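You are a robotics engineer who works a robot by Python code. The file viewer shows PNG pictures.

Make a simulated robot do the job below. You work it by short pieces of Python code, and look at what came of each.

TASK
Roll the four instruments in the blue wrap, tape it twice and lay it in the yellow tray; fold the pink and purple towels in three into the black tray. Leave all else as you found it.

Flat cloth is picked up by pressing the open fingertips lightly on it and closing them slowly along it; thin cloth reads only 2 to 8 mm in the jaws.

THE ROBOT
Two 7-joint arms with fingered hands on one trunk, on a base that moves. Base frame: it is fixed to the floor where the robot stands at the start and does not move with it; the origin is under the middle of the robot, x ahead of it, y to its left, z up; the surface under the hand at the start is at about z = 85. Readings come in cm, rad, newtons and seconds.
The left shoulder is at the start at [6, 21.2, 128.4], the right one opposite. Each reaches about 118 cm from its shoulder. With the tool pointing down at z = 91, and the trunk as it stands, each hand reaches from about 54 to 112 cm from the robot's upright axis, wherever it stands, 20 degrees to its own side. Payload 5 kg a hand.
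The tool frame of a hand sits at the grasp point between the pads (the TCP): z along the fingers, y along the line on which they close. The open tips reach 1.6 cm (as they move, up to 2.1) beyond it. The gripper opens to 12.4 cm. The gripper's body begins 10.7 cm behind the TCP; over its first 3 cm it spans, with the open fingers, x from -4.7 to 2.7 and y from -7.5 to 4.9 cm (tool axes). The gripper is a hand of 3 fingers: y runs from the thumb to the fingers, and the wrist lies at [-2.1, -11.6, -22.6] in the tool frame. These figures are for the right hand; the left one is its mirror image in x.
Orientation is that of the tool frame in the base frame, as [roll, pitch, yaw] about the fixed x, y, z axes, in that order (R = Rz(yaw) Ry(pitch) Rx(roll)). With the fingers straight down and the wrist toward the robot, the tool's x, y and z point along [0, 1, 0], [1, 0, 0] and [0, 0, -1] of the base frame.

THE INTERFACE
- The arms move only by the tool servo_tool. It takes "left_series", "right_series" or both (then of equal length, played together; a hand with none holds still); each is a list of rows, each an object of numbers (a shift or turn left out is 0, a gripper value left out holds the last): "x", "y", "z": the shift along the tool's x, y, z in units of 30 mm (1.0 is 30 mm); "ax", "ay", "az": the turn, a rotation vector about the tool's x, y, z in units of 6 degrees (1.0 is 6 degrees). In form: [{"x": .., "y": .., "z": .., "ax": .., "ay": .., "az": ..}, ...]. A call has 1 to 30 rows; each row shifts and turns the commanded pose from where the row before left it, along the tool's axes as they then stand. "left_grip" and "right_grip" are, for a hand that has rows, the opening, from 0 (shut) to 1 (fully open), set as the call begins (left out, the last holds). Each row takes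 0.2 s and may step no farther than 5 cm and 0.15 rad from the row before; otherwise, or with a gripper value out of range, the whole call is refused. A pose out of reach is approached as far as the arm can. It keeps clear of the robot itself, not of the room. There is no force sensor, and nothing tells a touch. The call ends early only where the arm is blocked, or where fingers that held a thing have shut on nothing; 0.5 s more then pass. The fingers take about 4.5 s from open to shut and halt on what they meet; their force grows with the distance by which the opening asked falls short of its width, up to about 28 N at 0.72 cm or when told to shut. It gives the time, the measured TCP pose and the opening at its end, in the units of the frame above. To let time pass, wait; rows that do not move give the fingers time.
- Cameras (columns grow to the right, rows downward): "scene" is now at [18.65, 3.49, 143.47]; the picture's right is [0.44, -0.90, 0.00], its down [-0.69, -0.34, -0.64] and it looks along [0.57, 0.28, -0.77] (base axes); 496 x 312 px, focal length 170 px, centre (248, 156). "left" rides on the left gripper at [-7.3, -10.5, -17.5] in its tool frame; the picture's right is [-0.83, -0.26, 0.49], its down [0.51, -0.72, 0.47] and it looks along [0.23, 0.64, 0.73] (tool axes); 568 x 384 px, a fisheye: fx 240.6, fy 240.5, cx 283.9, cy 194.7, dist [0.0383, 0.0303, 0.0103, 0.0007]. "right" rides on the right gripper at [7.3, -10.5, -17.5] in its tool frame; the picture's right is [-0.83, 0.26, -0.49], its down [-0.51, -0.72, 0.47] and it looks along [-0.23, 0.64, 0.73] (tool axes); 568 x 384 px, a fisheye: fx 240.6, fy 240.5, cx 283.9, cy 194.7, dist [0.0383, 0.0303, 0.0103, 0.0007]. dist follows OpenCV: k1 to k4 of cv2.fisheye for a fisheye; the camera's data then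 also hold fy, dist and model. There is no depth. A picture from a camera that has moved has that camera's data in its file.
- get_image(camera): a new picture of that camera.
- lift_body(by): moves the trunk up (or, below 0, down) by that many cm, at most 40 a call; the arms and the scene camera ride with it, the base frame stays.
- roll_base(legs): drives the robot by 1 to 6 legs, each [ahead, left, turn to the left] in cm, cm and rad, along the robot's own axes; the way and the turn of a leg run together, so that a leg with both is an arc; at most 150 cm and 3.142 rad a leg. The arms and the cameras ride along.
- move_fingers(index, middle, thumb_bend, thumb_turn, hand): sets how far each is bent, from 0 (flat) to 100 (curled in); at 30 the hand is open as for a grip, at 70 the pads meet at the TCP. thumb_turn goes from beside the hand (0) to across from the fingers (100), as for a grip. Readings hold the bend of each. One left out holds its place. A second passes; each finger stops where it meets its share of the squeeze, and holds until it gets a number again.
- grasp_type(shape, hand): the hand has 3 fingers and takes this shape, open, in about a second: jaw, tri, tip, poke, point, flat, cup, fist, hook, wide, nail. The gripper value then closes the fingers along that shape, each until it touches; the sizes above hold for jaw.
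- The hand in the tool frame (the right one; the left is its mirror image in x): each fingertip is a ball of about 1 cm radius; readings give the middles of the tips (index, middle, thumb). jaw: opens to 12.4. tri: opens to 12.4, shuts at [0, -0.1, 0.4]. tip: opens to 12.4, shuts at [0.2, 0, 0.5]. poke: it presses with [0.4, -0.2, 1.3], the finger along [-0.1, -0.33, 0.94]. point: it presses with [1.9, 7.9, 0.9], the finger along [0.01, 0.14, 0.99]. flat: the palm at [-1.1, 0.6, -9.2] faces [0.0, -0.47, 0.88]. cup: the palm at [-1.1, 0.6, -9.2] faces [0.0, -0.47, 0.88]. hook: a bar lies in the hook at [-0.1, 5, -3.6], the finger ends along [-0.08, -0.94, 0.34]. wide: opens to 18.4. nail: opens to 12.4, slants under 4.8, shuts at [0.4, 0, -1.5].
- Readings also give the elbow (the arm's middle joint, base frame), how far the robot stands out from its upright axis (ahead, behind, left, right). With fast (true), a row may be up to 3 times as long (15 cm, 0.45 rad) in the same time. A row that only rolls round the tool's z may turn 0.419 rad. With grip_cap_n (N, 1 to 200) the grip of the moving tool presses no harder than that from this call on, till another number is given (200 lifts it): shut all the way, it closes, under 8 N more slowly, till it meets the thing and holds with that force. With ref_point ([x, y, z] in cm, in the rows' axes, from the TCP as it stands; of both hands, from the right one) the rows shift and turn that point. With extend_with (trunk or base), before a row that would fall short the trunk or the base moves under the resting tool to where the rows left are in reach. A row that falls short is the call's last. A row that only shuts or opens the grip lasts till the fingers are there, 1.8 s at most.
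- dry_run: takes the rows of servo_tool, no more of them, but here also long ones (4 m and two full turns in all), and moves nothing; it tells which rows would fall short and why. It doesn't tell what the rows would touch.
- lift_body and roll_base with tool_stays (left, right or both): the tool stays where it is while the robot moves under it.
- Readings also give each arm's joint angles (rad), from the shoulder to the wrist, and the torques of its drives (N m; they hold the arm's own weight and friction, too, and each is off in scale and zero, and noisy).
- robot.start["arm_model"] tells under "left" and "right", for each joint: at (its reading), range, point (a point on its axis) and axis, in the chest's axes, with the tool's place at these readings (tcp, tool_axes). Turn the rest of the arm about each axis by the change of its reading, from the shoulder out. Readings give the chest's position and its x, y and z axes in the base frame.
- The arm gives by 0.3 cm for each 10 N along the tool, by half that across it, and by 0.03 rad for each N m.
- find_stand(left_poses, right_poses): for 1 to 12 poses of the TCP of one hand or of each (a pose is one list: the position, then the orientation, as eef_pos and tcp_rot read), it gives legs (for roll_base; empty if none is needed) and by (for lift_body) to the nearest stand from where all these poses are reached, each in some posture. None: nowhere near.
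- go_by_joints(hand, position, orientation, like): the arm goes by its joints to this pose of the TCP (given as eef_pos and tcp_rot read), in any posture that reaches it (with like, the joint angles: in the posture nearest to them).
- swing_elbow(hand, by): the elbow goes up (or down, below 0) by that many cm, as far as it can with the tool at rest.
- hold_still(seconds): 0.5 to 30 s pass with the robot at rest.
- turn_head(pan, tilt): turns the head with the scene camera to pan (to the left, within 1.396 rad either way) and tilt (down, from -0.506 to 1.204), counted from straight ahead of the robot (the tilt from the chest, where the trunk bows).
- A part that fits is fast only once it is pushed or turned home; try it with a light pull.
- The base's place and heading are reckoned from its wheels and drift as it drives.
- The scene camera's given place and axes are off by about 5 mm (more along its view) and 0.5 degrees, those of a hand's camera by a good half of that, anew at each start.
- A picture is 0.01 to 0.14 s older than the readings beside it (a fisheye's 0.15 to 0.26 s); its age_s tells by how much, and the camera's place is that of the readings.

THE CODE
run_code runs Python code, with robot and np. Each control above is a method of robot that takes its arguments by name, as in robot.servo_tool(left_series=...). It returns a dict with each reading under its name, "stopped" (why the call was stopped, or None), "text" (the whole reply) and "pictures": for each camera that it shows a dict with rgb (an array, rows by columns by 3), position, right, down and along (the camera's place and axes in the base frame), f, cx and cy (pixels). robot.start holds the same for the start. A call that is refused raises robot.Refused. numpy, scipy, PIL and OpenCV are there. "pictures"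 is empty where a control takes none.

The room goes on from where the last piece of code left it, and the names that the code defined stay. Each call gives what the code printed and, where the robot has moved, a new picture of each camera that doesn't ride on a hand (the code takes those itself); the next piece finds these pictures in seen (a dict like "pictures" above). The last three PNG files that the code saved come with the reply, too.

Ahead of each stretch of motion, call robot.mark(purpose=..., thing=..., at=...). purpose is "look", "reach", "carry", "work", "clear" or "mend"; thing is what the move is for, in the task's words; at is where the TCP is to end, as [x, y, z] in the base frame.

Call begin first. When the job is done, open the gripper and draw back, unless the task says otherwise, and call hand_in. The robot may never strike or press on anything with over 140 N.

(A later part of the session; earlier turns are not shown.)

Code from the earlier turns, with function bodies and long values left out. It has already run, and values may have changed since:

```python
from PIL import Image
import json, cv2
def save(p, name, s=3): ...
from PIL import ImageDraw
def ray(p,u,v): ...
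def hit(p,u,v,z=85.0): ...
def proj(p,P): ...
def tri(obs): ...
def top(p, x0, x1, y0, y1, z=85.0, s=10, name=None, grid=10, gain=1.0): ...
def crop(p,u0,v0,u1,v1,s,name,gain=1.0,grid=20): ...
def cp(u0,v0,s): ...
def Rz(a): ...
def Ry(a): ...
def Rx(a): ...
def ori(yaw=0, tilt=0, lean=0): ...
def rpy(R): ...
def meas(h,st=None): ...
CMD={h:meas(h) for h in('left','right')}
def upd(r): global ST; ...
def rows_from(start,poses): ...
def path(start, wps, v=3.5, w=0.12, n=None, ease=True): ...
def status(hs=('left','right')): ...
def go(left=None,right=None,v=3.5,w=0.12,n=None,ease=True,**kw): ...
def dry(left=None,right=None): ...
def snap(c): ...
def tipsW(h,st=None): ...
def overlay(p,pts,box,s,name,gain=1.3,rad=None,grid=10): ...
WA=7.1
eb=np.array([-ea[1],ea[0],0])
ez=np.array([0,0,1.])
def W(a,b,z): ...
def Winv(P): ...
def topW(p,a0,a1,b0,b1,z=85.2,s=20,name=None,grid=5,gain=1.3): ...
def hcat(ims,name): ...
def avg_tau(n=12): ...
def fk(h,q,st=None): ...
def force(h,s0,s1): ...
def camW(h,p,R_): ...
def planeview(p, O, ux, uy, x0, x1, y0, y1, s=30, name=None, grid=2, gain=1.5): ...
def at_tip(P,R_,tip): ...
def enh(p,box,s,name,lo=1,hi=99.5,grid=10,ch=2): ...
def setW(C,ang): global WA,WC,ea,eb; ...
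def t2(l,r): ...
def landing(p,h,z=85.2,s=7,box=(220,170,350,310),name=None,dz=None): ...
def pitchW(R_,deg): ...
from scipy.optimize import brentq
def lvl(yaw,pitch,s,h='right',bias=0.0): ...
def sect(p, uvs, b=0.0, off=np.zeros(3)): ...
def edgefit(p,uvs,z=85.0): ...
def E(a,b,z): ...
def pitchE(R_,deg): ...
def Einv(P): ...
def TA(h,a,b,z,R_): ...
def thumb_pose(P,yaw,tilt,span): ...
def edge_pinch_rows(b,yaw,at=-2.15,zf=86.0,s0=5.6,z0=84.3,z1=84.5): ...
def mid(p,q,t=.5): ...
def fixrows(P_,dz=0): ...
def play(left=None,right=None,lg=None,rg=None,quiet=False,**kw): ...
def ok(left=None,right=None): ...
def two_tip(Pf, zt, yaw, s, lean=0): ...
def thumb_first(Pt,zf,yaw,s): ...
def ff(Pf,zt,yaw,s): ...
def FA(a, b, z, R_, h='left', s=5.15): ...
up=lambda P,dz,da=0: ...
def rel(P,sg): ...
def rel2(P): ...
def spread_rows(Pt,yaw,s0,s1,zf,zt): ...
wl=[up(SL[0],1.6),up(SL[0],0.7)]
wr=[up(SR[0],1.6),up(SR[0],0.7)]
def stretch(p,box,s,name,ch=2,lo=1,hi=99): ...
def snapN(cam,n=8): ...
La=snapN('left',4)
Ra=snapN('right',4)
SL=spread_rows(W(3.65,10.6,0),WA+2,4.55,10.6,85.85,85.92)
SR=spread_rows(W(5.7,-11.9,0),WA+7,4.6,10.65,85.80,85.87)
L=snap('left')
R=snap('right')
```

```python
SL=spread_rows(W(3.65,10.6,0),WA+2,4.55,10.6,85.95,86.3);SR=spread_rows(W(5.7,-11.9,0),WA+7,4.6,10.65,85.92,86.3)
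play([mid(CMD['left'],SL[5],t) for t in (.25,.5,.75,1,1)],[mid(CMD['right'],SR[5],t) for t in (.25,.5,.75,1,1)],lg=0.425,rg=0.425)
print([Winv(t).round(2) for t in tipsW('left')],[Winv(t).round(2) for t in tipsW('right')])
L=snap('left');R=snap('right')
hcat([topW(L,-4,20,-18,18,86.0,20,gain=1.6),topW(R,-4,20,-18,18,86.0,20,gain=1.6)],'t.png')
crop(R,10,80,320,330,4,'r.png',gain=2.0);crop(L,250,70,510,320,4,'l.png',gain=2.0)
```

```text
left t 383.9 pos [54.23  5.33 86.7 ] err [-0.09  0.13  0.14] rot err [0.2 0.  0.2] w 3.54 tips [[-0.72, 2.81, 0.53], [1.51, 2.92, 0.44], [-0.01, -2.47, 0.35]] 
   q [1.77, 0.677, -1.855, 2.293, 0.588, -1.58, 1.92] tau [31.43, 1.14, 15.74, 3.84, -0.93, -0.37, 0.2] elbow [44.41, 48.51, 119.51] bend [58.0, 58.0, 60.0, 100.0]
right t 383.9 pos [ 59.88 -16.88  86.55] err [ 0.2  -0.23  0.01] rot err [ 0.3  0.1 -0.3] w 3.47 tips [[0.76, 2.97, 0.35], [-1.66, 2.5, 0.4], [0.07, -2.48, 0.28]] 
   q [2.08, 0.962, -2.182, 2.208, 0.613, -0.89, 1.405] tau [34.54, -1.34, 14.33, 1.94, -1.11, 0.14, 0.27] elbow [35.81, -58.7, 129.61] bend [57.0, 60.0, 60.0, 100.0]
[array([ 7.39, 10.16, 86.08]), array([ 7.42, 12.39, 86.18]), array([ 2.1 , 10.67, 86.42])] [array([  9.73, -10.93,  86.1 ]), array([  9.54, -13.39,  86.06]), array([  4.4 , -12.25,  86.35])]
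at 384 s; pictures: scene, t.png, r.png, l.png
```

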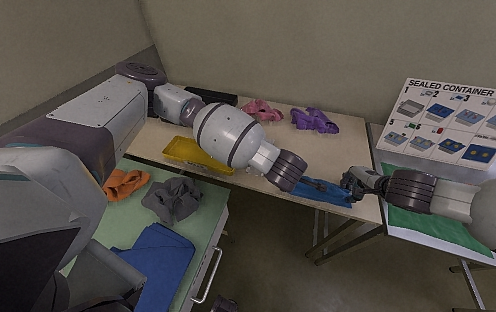

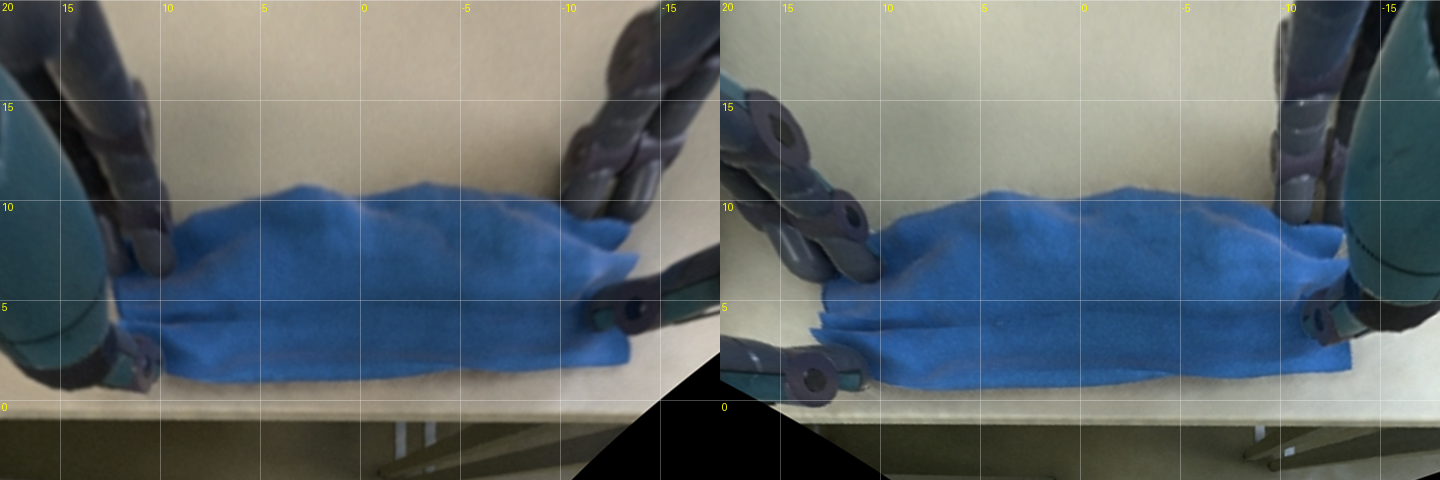

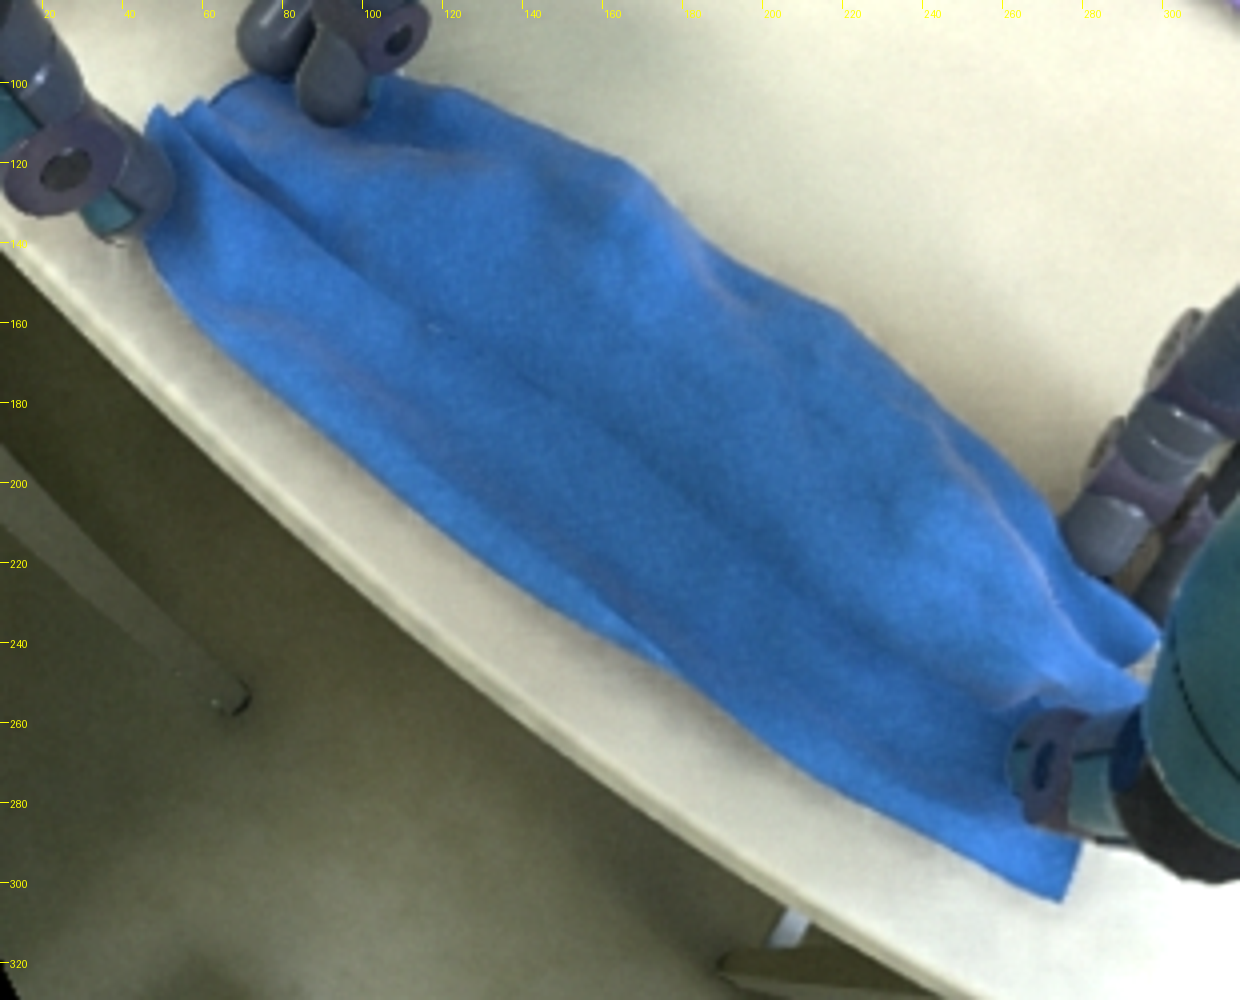

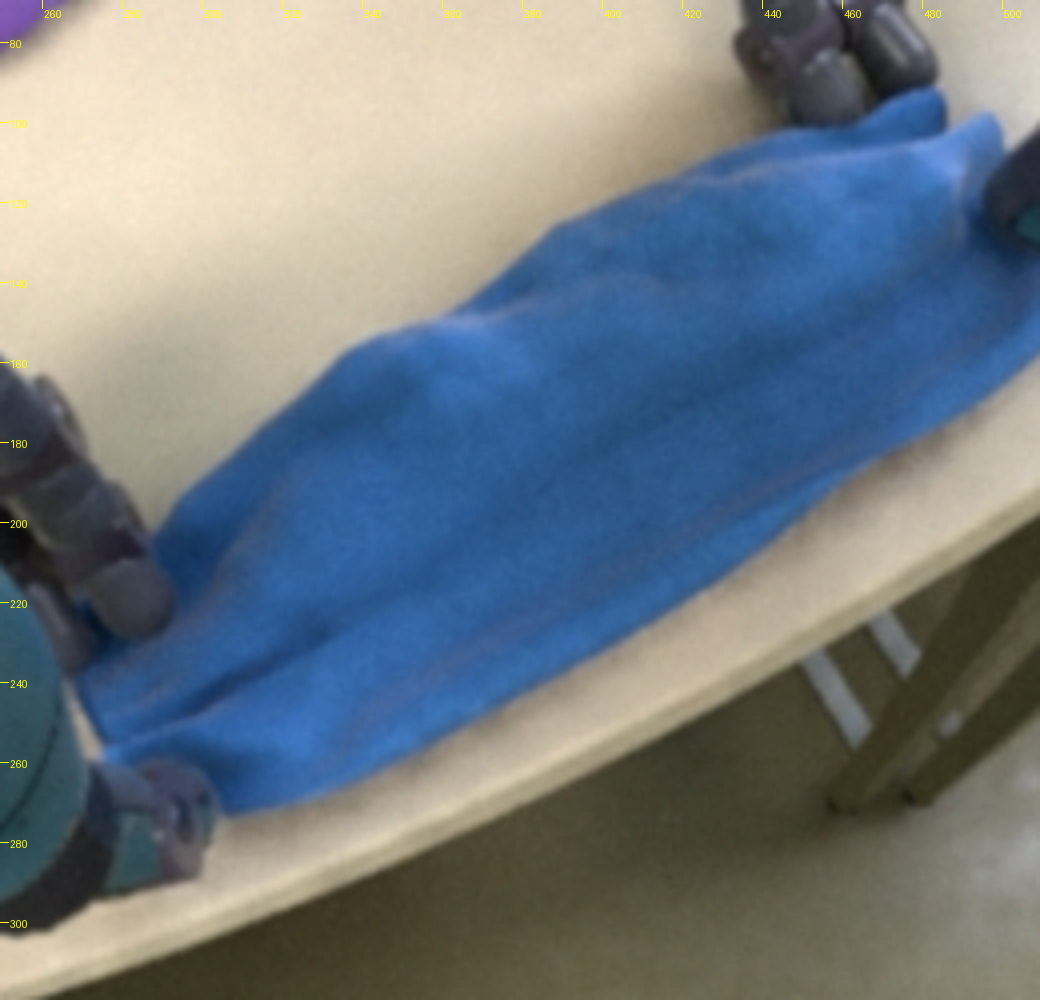

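```python
QL=ori(WA-6,-12);QR=ori(WA+6,-12)
sl=5.3
l1=FA(5.9,9.7,88.3,QL,'left',sl);r1=FA(6.4,-10.6,88.5,QR,'right',sl)
l2=FA(5.8,9.7,85.9,QL,'left',sl);r2=FA(6.3,-10.6,85.9,QR,'right',sl)
robot.mark(purpose='work',thing='blue wrap, slide the packet to the table edge',at=list(FA(1.6,-10.9,85.9,QR,'right',sl)[0]))
go([up(CMD['left'],2.0),l1],[up(CMD['right'],2.2),r1],n=8,lg=0.26,rg=0.26)
L=snap('left');R=snap('right')
hcat([landing(L,'left',85.4,6,(230,190,350,310)),landing(R,'right',85.4,6,(218,190,338,310))],'l.png')
hcat([topW(L,-4,20,-18,18,86.0,20,gain=1.6),topW(R,-4,20,-18,18,86.0,20,gain=1.6)],'t.png');save(R,'r.png',2)
```

```text
STOPPED stopped in row 5 (left hand): the held thing left the tool; the commanded pose is now the measured one
left t 385.2 pos [54.04  5.32 89.22] err [ 0.86  0.16 -0.12] rot err [ 0.6 -5.7  4.7] w 3.19 tips [[-0.8, 2.57, 0.45], [1.48, 2.62, 0.44], [-0.02, -2.65, 0.3]] 
   q [1.819, 0.709, -1.813, 2.299, 0.724, -1.518, 1.817] tau [31.6, 1.14, 15.97, 3.35, -1.04, -0.22, 0.19] elbow [44.0, 49.7, 121.59] bend [60.0, 59.0, 60.0, 100.0]
right t 385.2 pos [ 59.39 -16.89  89.22] err [ 2.39  0.1  -0.32] rot err [ 1.6 -6.1  0.2] w 3.02 tips [[0.74, 2.46, 0.49], [-1.66, 2.54, 0.52], [0.02, -2.65, 0.35]] 
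   q [2.128, 0.963, -2.145, 2.218, 0.784, -0.939, 1.311] tau [35.22, -2.59, 16.74, 2.56, -1.27, 0.25, 0.27] elbow [35.71, -58.68, 131.0] bend [60.0, 60.0, 60.0, 100.0]
at 385 s; pictures: scene, l.png, t.png, r.png
```

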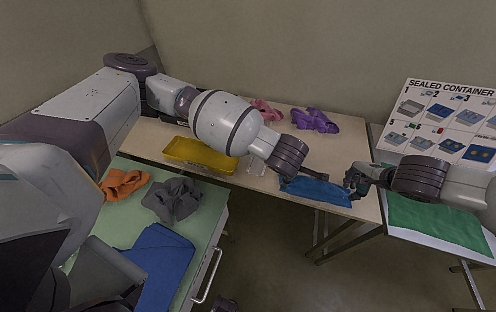

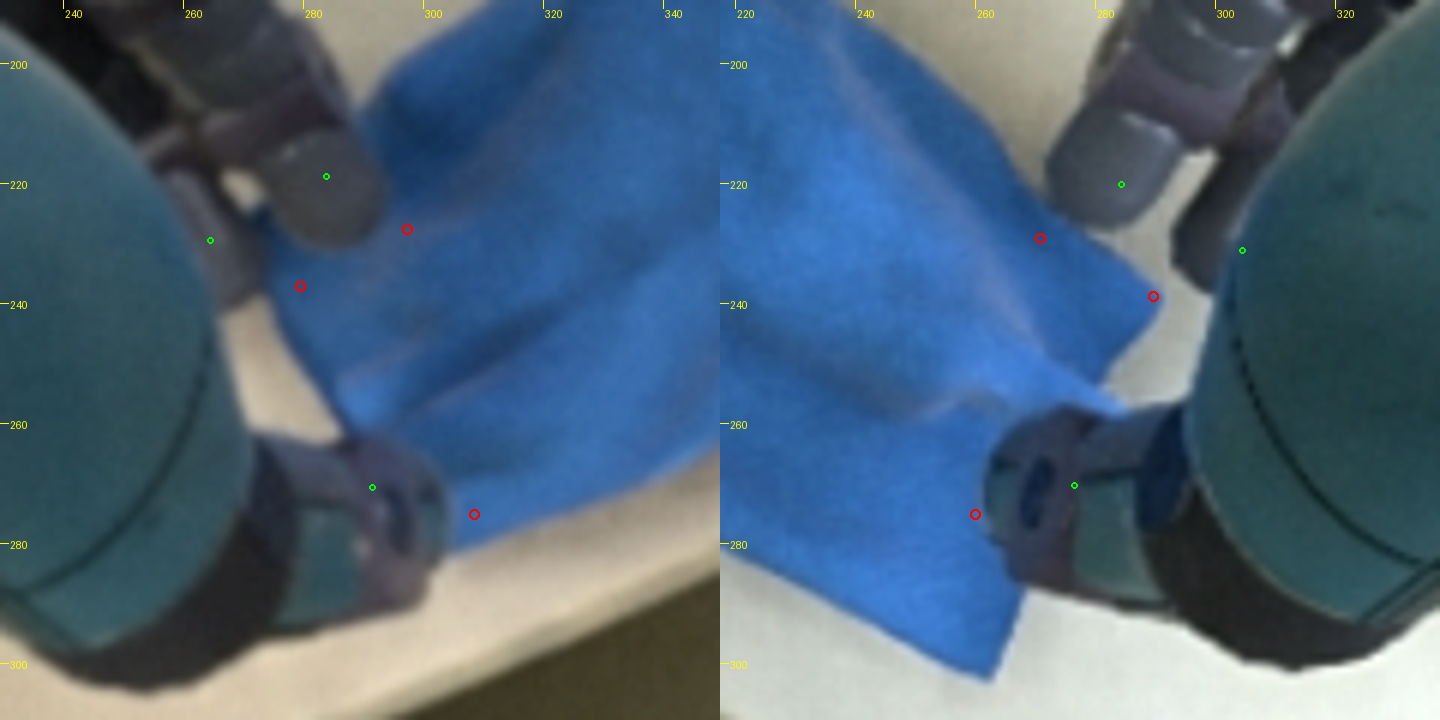

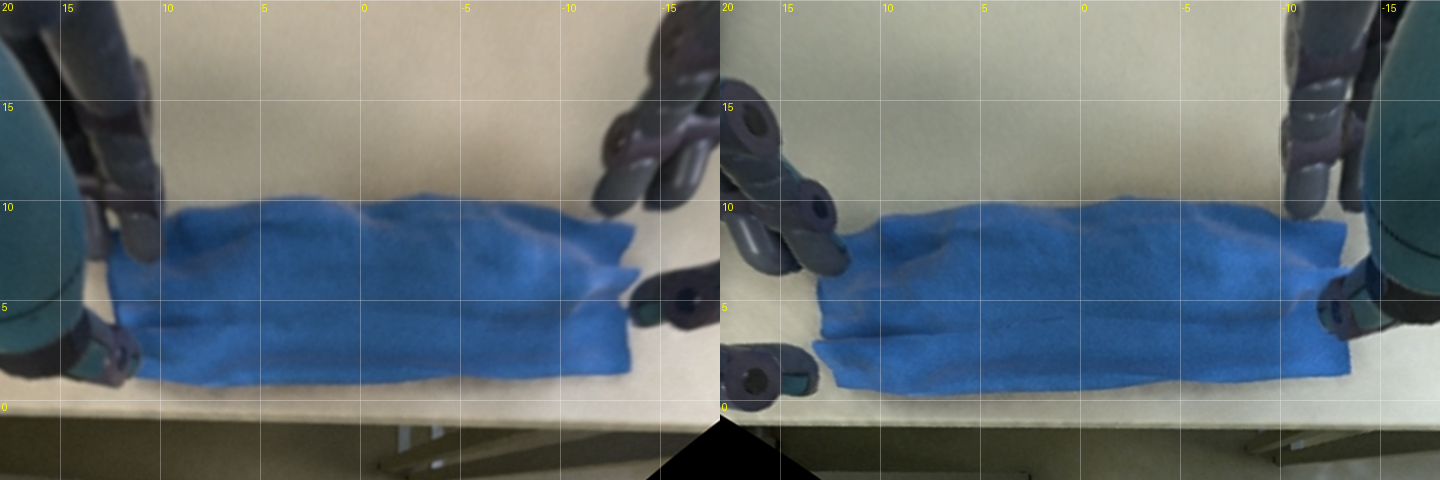

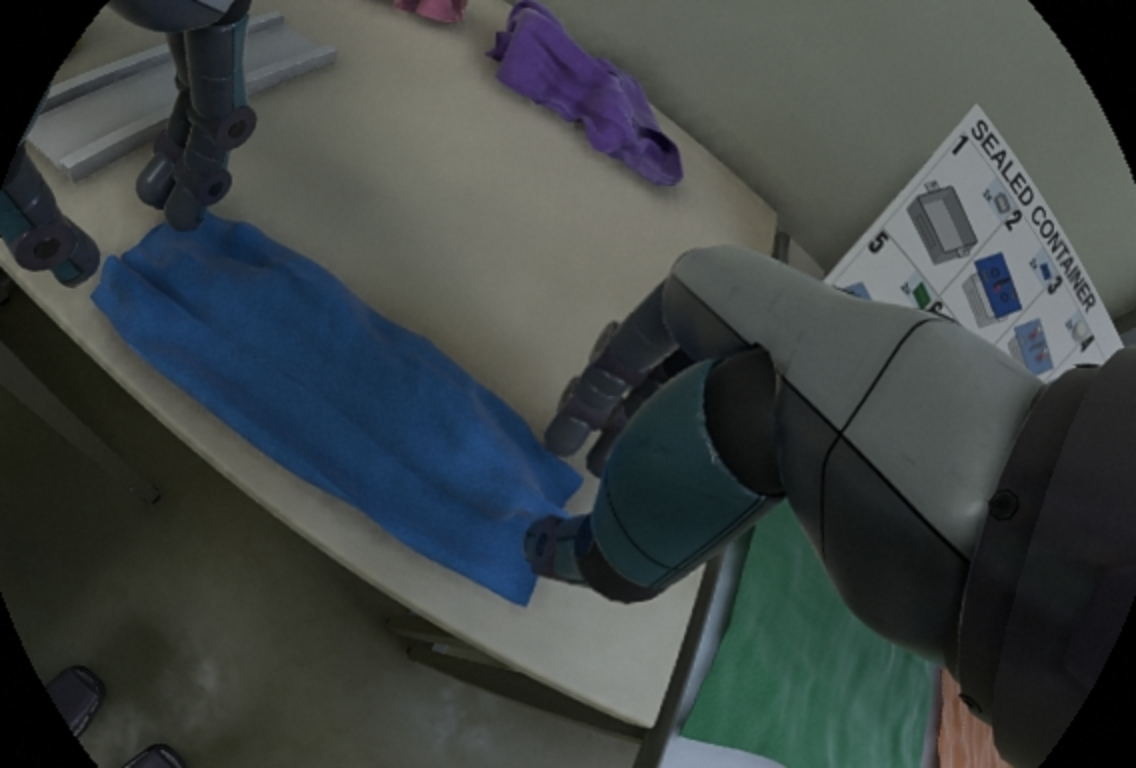

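```python
for h in('left','right'):
    print(np.round(CMD[h][0]-meas(h)[0],2));CMD[h]=meas(h)
sl=5.2
l1=FA(5.7,9.7,87.6,QL,'left',sl);r1=FA(6.2,-10.6,88.0,QR,'right',sl)
l2=FA(5.6,9.7,85.88,QL,'left',sl);r2=FA(6.1,-10.6,85.9,QR,'right',sl)
l3=FA(3.4,9.9,85.88,QL,'left',sl);r3=FA(3.9,-10.75,85.9,QR,'right',sl)
print(ok([l1,l2,l3],[r1,r2,r3]))
go([l1,l2],[r1,r2],n=7)
go([l3],[r3],n=6)
print([Winv(t).round(2) for t in tipsW('left')],[Winv(t).round(2) for t in tipsW('right')])
L=snap('left');R=snap('right')
hcat([topW(L,-6,18,-18,18,86.0,20,gain=1.6),topW(R,-6,18,-18,18,86.0,20,gain=1.6)],'t.png');save(R,'r.png',2);save(L,'l.png',2)
```

```text
[0. 0. 0.]
[0. 0. 0.]
True
left t 387.0 pos [52.97  5.08 87.12] err [ 0.04 -0.03  0.21] rot err [ 0.  -0.4  0. ] w 3.19 tips [[-0.78, 2.47, 0.48], [1.48, 2.62, 0.44], [-0.02, -2.65, 0.3]] 
   q [1.796, 0.723, -1.812, 2.262, 0.789, -1.429, 1.705] tau [30.14, 1.5, 14.52, 3.29, -0.66, -0.08, 0.29] elbow [43.49, 50.21, 120.81] bend [60.0, 60.0, 60.0, 100.0]
right t 387.0 pos [ 56.84 -17.    87.09] err [0.09 0.03 0.16] rot err [ 0.1 -0.1  0.2] w 3.02 tips [[0.81, 2.39, 0.44], [-1.66, 2.54, 0.52], [0.01, -2.75, 0.32]] 
   q [2.122, 0.937, -2.173, 2.206, 0.883, -0.951, 1.274] tau [30.55, -1.9, 14.15, 2.31, -0.55, 0.35, 0.01] elbow [36.7, -57.98, 130.89] bend [60.0, 60.0, 60.0, 100.0]
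left t 388.7 pos [50.8   4.95 87.13] err [ 0.07 -0.04  0.22] rot err [-0.1 -0.5 -0.1] w 3.2 tips [[-0.81, 2.58, 0.54], [1.52, 2.44, 0.54], [-0.02, -2.65, 0.3]] 
   q [1.789, 0.724, -1.824, 2.309, 0.766, -1.454, 1.745] tau [29.62, 2.42, 13.06, 3.88, -0.06, -0.27, 0.12] elbow [43.4, 50.19, 120.51] bend [59.0, 60.0, 59.0, 100.0]
right t 388.7 pos [ 54.67 -17.44  87.13] err [0.07 0.06 0.2 ] rot err [ 0.2 -0.2  0.1] w 3.16 tips [[0.94, 2.55, 0.51], [-1.66, 2.54, 0.52], [0.01, -2.75, 0.32]] 
   q [2.112, 0.972, -2.173, 2.258, 0.845, -0.974, 1.295] tau [29.29, -1.68, 12.8, 2.72, -0.44, 0.11, -0.05] elbow [35.39, -59.0, 130.5] bend [59.0, 60.0, 60.0, 100.0]
[array([ 3.44,  9.84, 86.09]), array([ 3.56, 12.17, 86.11]), array([-1.52, 11.17, 87.36])] [array([  3.92, -10.62,  86.12]), array([  4.19, -13.21,  86.1 ]), array([ -1.1 , -12.09,  87.38])]
at 389 s; pictures: scene, t.png, r.png, l.png
```

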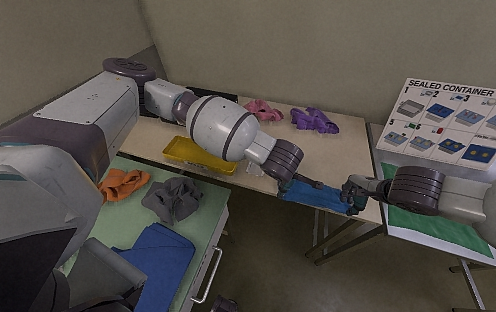

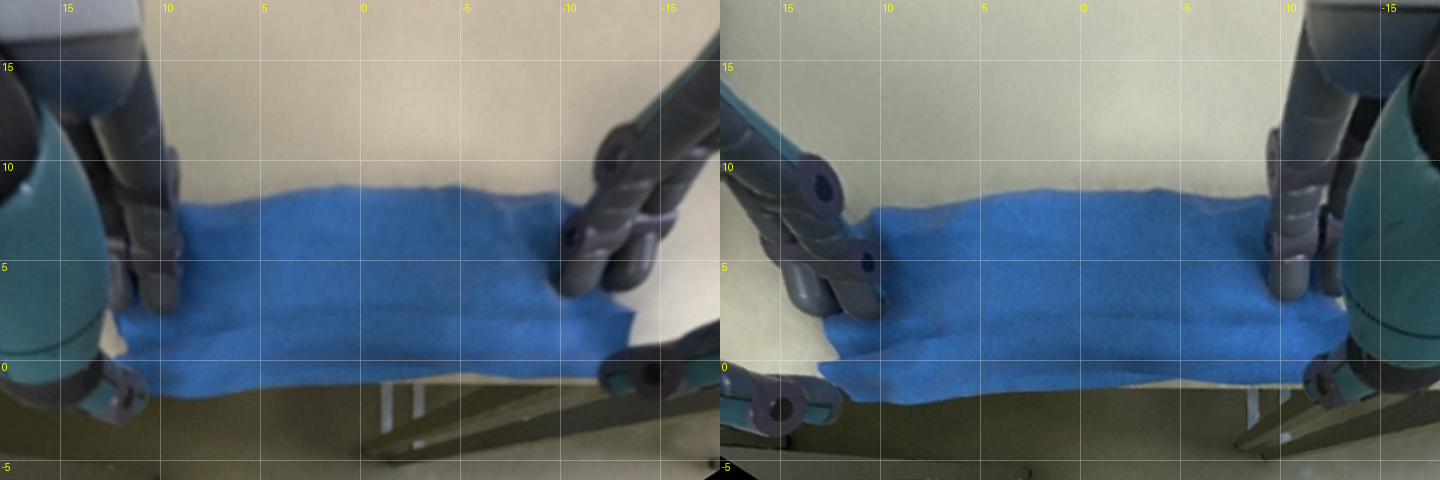

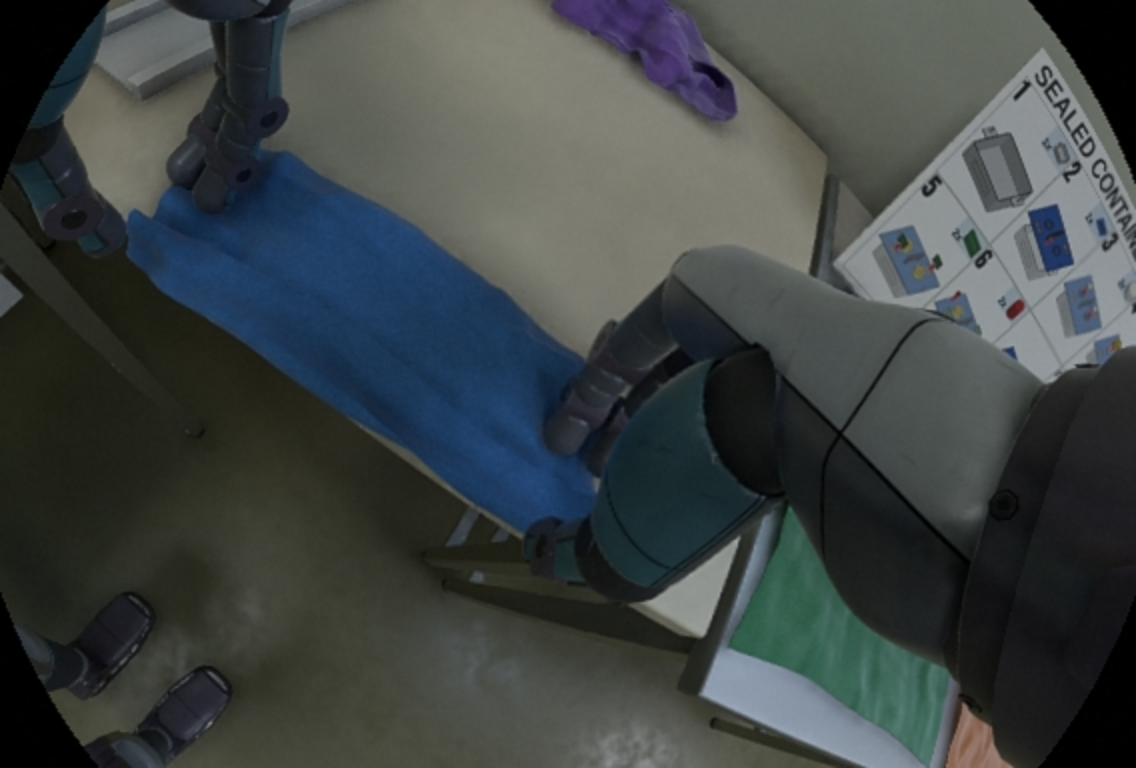

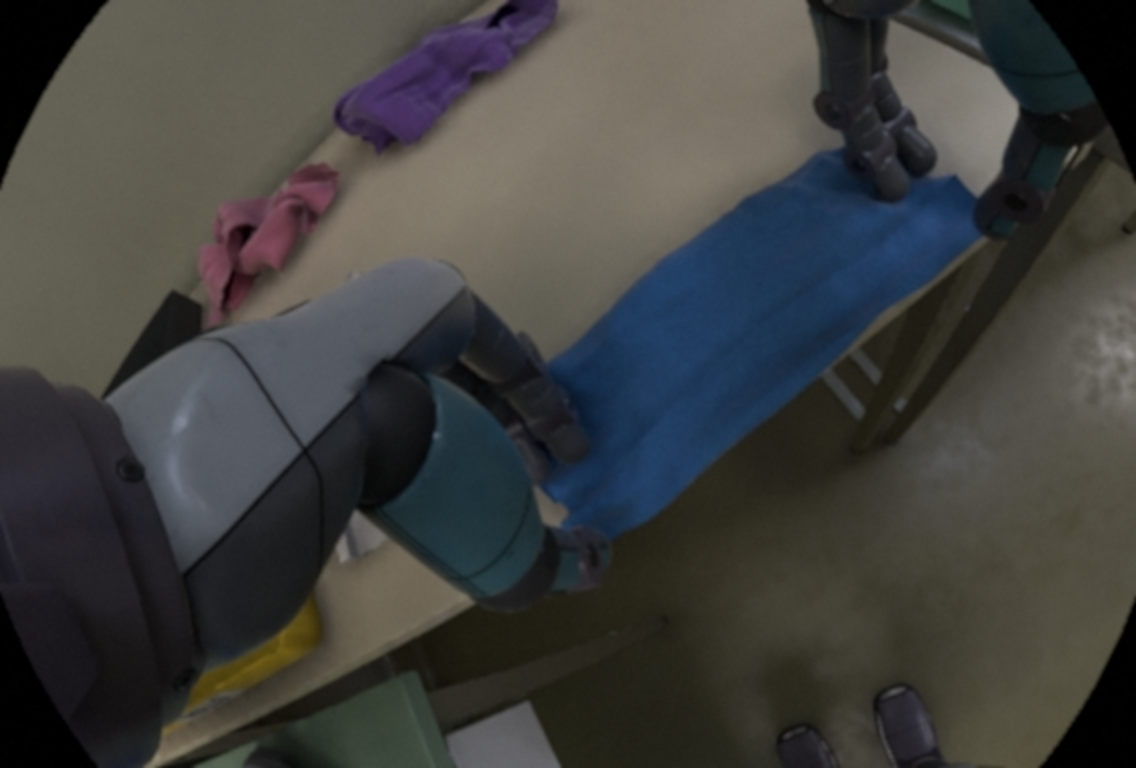

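```python
l4=FA(0.9,10.0,85.88,QL,'left',sl);r4=FA(1.25,-10.85,85.9,QR,'right',sl)
if ok([l4],[r4]): go([l4],[r4],n=7)
print([Winv(t).round(2) for t in tipsW('left')],[Winv(t).round(2) for t in tipsW('right')])
L=snap('left');R=snap('right');S=snap('scene')
hcat([topW(L,-6,18,-18,18,86.0,20,gain=1.6),topW(R,-6,18,-18,18,86.0,20,gain=1.6)],'t.png');crop(R,40,50,330,300,4,'r.png',gain=2.2);crop(S,265,170,375,235,10,'s.png',gain=1.8,grid=10)
```

```text
left t 390.7 pos [48.32  4.62 87.1 ] err [ 0.08 -0.1   0.19] rot err [-0.1 -0.5 -0.1] w 3.31 tips [[-0.81, 2.58, 0.54], [1.49, 2.58, 0.52], [-0.02, -2.65, 0.3]] 
   q [1.784, 0.714, -1.84, 2.36, 0.747, -1.489, 1.796] tau [27.83, 3.2, 12.27, 4.98, -0.12, -0.38, 0.04] elbow [43.61, 49.92, 120.12] bend [60.0, 60.0, 59.0, 100.0]
right t 390.7 pos [ 52.03 -17.92  87.09] err [0.04 0.07 0.16] rot err [ 0.2 -0.2  0.2] w 3.22 tips [[0.94, 2.55, 0.51], [-1.66, 2.54, 0.52], [0.01, -2.75, 0.32]] 
   q [2.061, 1.028, -2.126, 2.32, 0.808, -1.019, 1.29] tau [28.52, -0.61, 12.06, 4.13, -0.23, -0.02, 0.15] elbow [33.39, -60.6, 128.79] bend [60.0, 60.0, 60.0, 100.0]
[array([ 0.94,  9.88, 86.06]), array([ 1.19, 12.17, 86.07]), array([-4.02, 11.21, 87.33])] [array([  1.24, -10.7 ,  86.07]), array([  1.5 , -13.29,  86.06]), array([ -3.78, -12.18,  87.34])]
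at 392 s; pictures: scene, t.png, r.png, s.png
```

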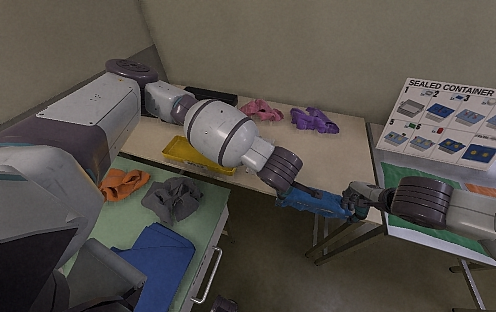

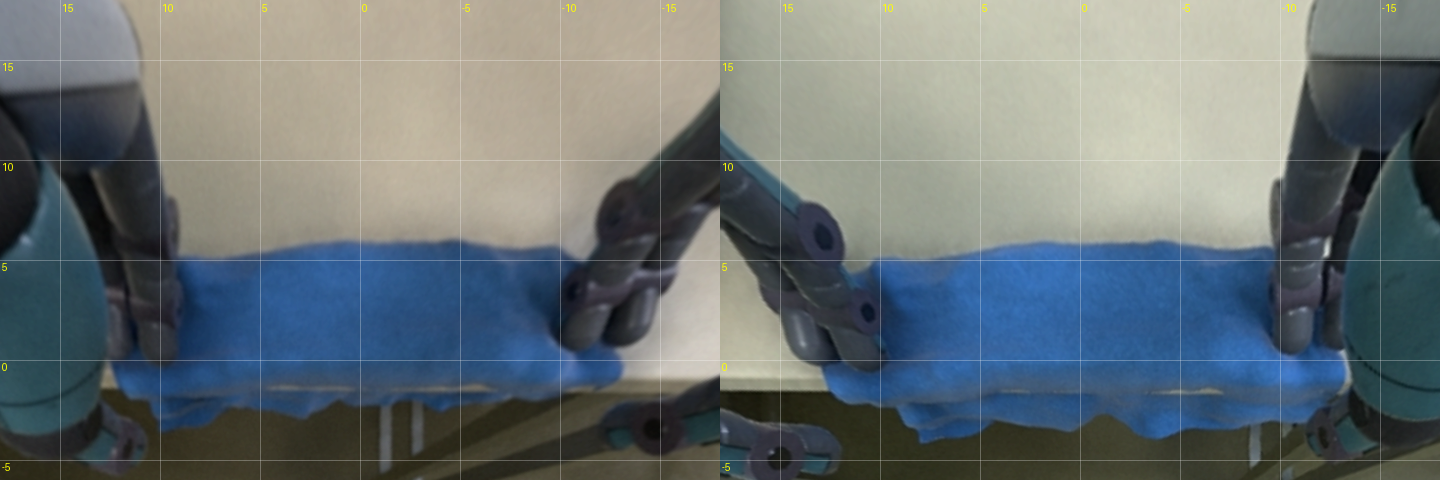

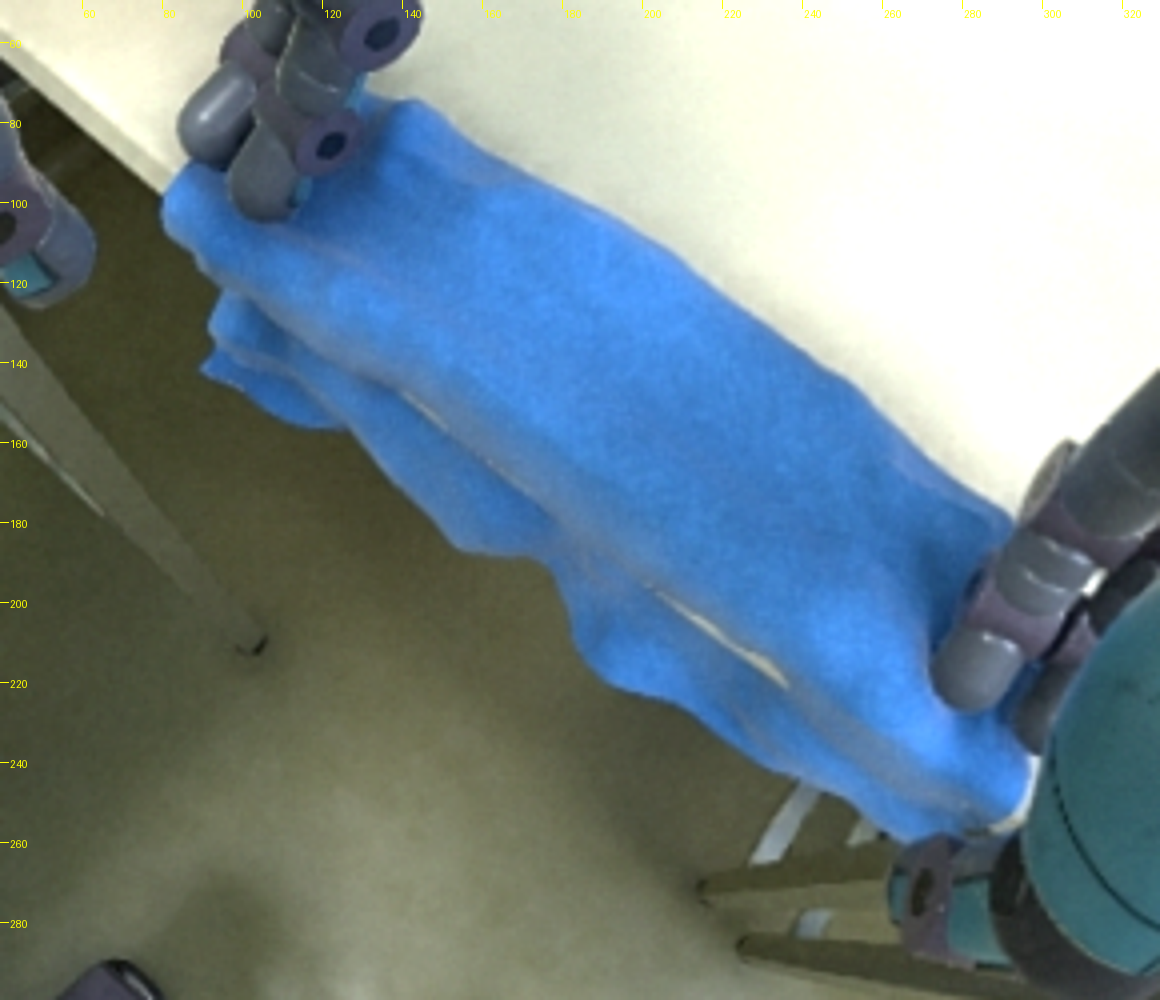

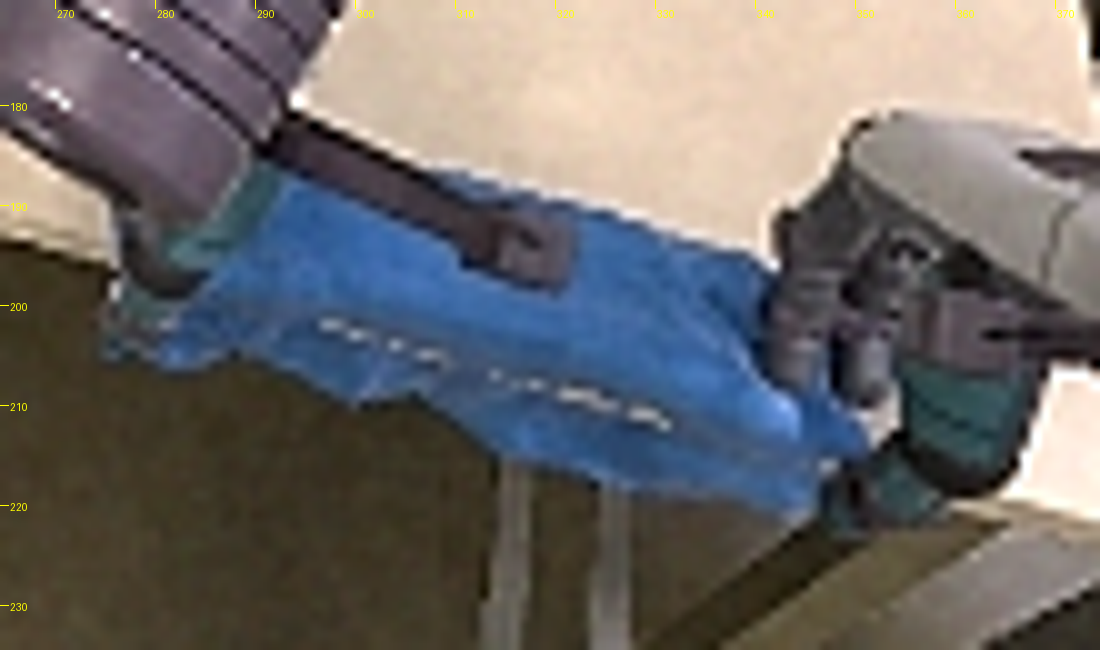

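```python
PL=edge_pinch_rows(10.9,WA-16,at=-2.05,zf=86.05,s0=4.75,z0=84.45,z1=84.55)
PR=edge_pinch_rows(-11.6,WA+7,at=-2.0,zf=85.98,s0=4.75,z0=84.4,z1=84.5)
hl=up(PL[0],1.5,-0.6);hr=up(PR[0],1.6,-0.6)
wl=[up(CMD['left'],1.9,0.2),up(mid(CMD['left'],hl,0.5),1.2),hl];wr=[up(CMD['right'],2.0,0.2),up(mid(CMD['right'],hr,0.5),1.2),hr]
robot.mark(purpose='reach',thing='packet, near side at both ends',at=list(PR[0][0]))
if ok(wl+[PL[0]]+PL[1:],wr+[PR[0]]+PR[1:]):
    go(wl[:1],wr[:1],n=3,quiet=True)
    go(wl[1:],wr[1:],n=9,lg=0.215,rg=0.215)
print([Winv(t).round(2) for t in tipsW('left')],[Winv(t).round(2) for t in tipsW('right')])
L=snap('left');R=snap('right');S=snap('scene')
crop(R,60,70,330,320,4,'r.png',gain=2.2);crop(L,238,70,508,320,4,'l.png',gain=2.2);crop(S,265,170,375,235,10,'s.png',gain=1.8,grid=10)
```

```text
left t 395.7 pos [49.14  4.07 87.21] err [-0.04 -0.04  0.04] rot err [-0.1  0.1 -0.1] w 2.56 tips [[-0.78, 2.31, 0.58], [1.54, 2.31, 0.45], [0.01, -2.45, 0.33]] 
   q [1.696, 0.698, -2.096, 2.482, -0.117, -1.637, 1.88] tau [27.43, 3.46, 10.68, 8.98, -1.56, -0.55, 0.21] elbow [42.69, 49.5, 116.09] bend [62.0, 61.0, 62.0, 100.0]
right t 395.7 pos [ 52.52 -17.21  87.25] err [0.02 0.08 0.04] rot err [ 0.2 -0.1 -0.1] w 2.67 tips [[0.8, 2.27, 0.49], [-1.61, 2.38, 0.5], [0.0, -2.42, 0.27]] 
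   q [1.74, 1.175, -2.093, 2.457, -0.22, -1.047, 1.698] tau [23.85, 3.4, 12.15, 10.51, -2.04, -0.02, 0.28] elbow [26.4, -64.09, 121.7] bend [62.0, 61.0, 61.0, 100.0]
[array([ 1.41,  8.88, 87.52]), array([ 2.  , 11.12, 87.64]), array([-2.72, 10.88, 86.  ])] [array([  1.73, -10.2 ,  87.63]), array([  2.12, -12.58,  87.65]), array([ -2.59, -11.52,  86.11])]
at 396 s; pictures: scene, r.png, l.png, s.png
```

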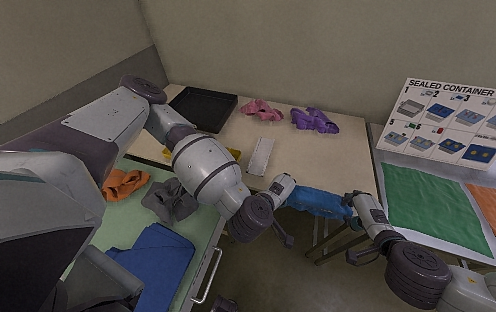

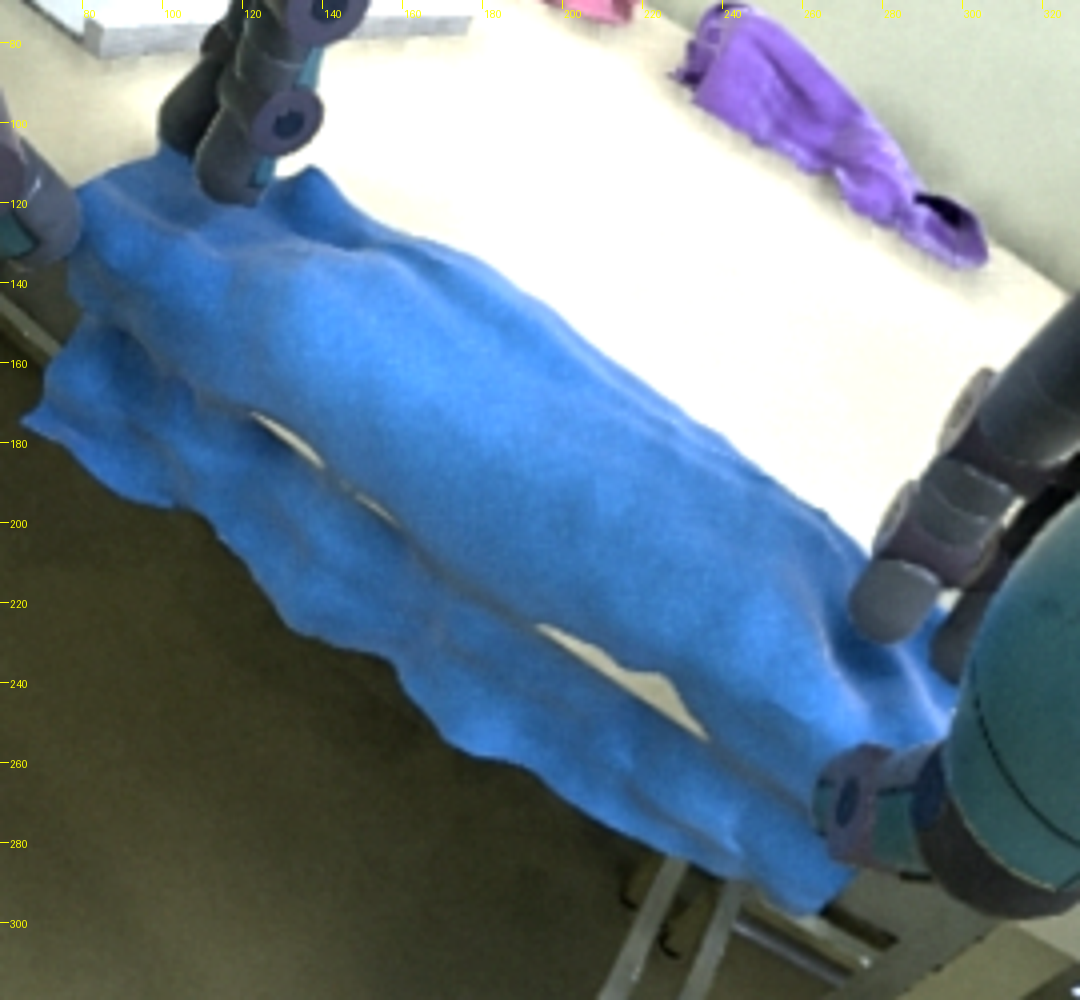

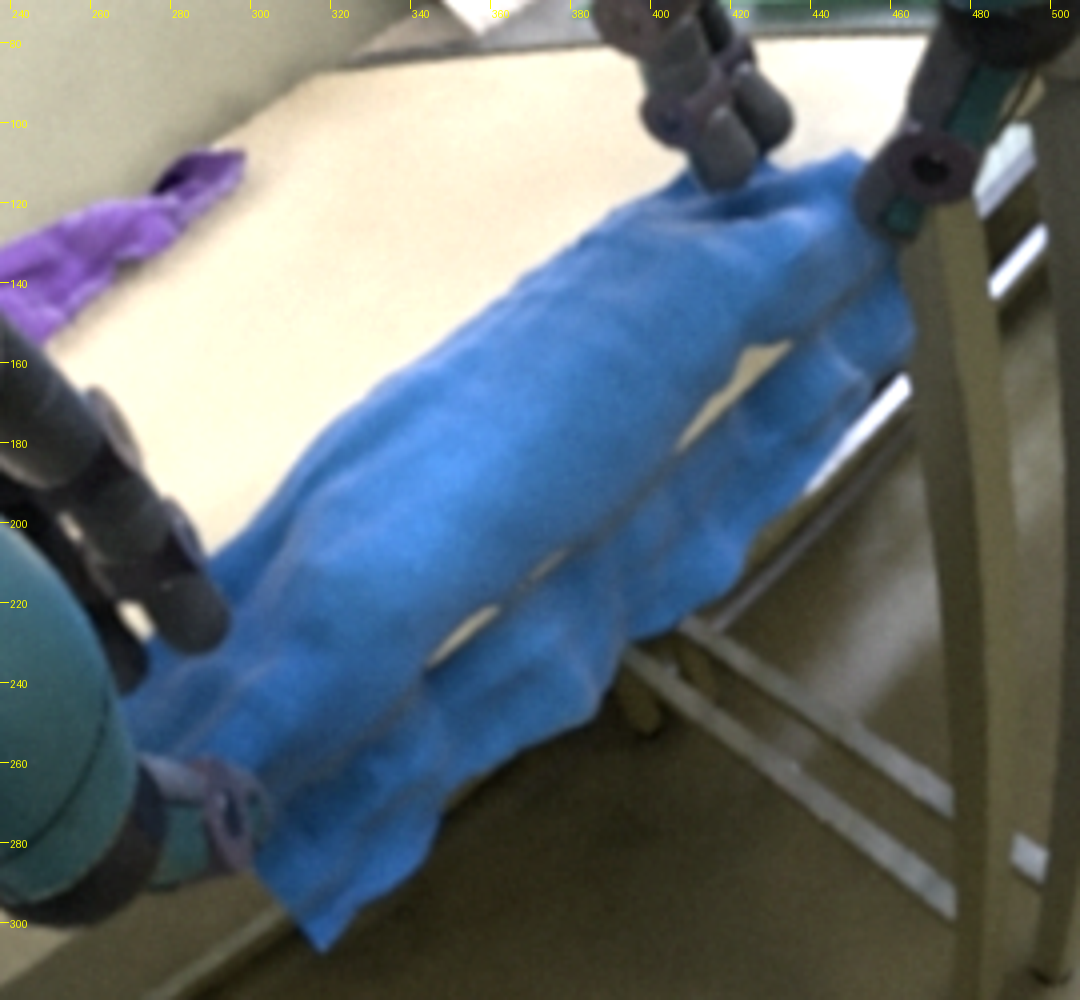

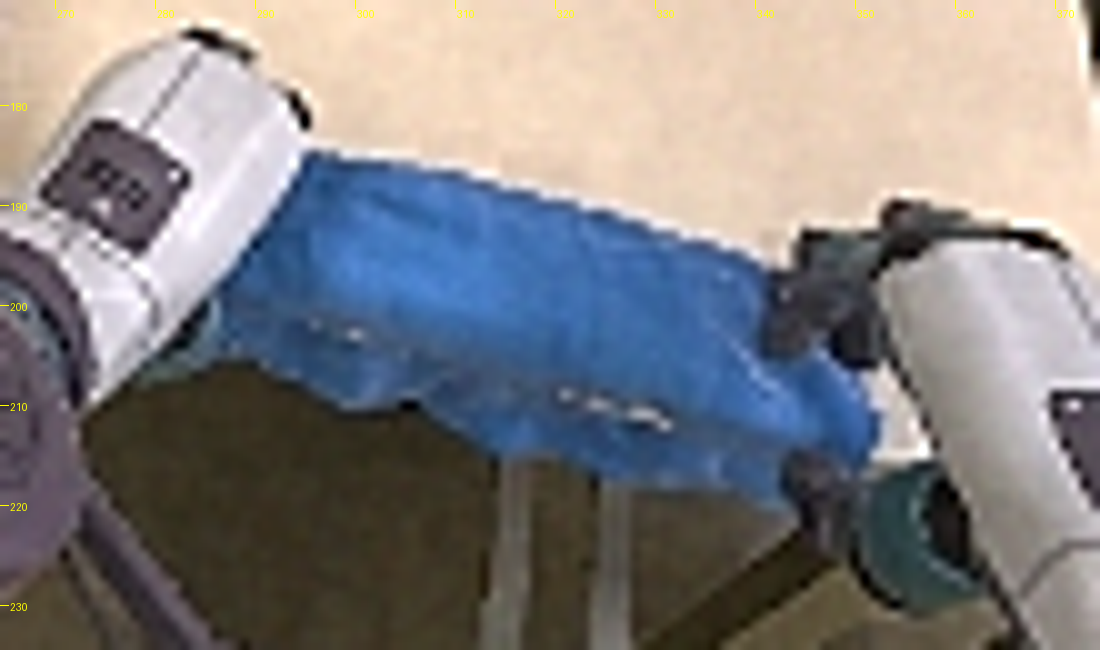

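```python
I1=planeview(L,W(-1.2,0,0),-eb,-ez,-16,16,-89,-77,40,None,grid=1,gain=2.0);I2=planeview(R,W(-1.2,0,0),-eb,-ez,-16,16,-89,-77,40,None,grid=1,gain=2.0)
I=Image.new('RGB',(I1.width,I1.height*2));I.paste(I1,(0,0));I.paste(I2,(0,I1.height));I.save('c.png')
hcat([topW(L,-4,10,-16,16,85.8,22,grid=1,gain=1.7),topW(R,-4,10,-16,16,85.8,22,grid=1,gain=1.7)],'t.png')
print(t2((318,307),(65,175)),t2((384,250),(133,227)),t2((466,150),(262,298)),t2((345,236),(122,172)),t2((435,155),(236,254)))
```

```text
(array([-2.88, 11.77, 79.62]), array([0.03, 0.03])) (array([-1.37,  2.53, 78.15]), array([0.03, 0.03])) (array([ -1.49, -13.05,  80.5 ]), array([0.18, 0.18])) (array([-1.54,  5.33, 83.93]), array([0.04, 0.04])) (array([-0.93, -8.18, 83.26]), array([0.01, 0.01]))
at 396 s; pictures: c.png, t.png
```

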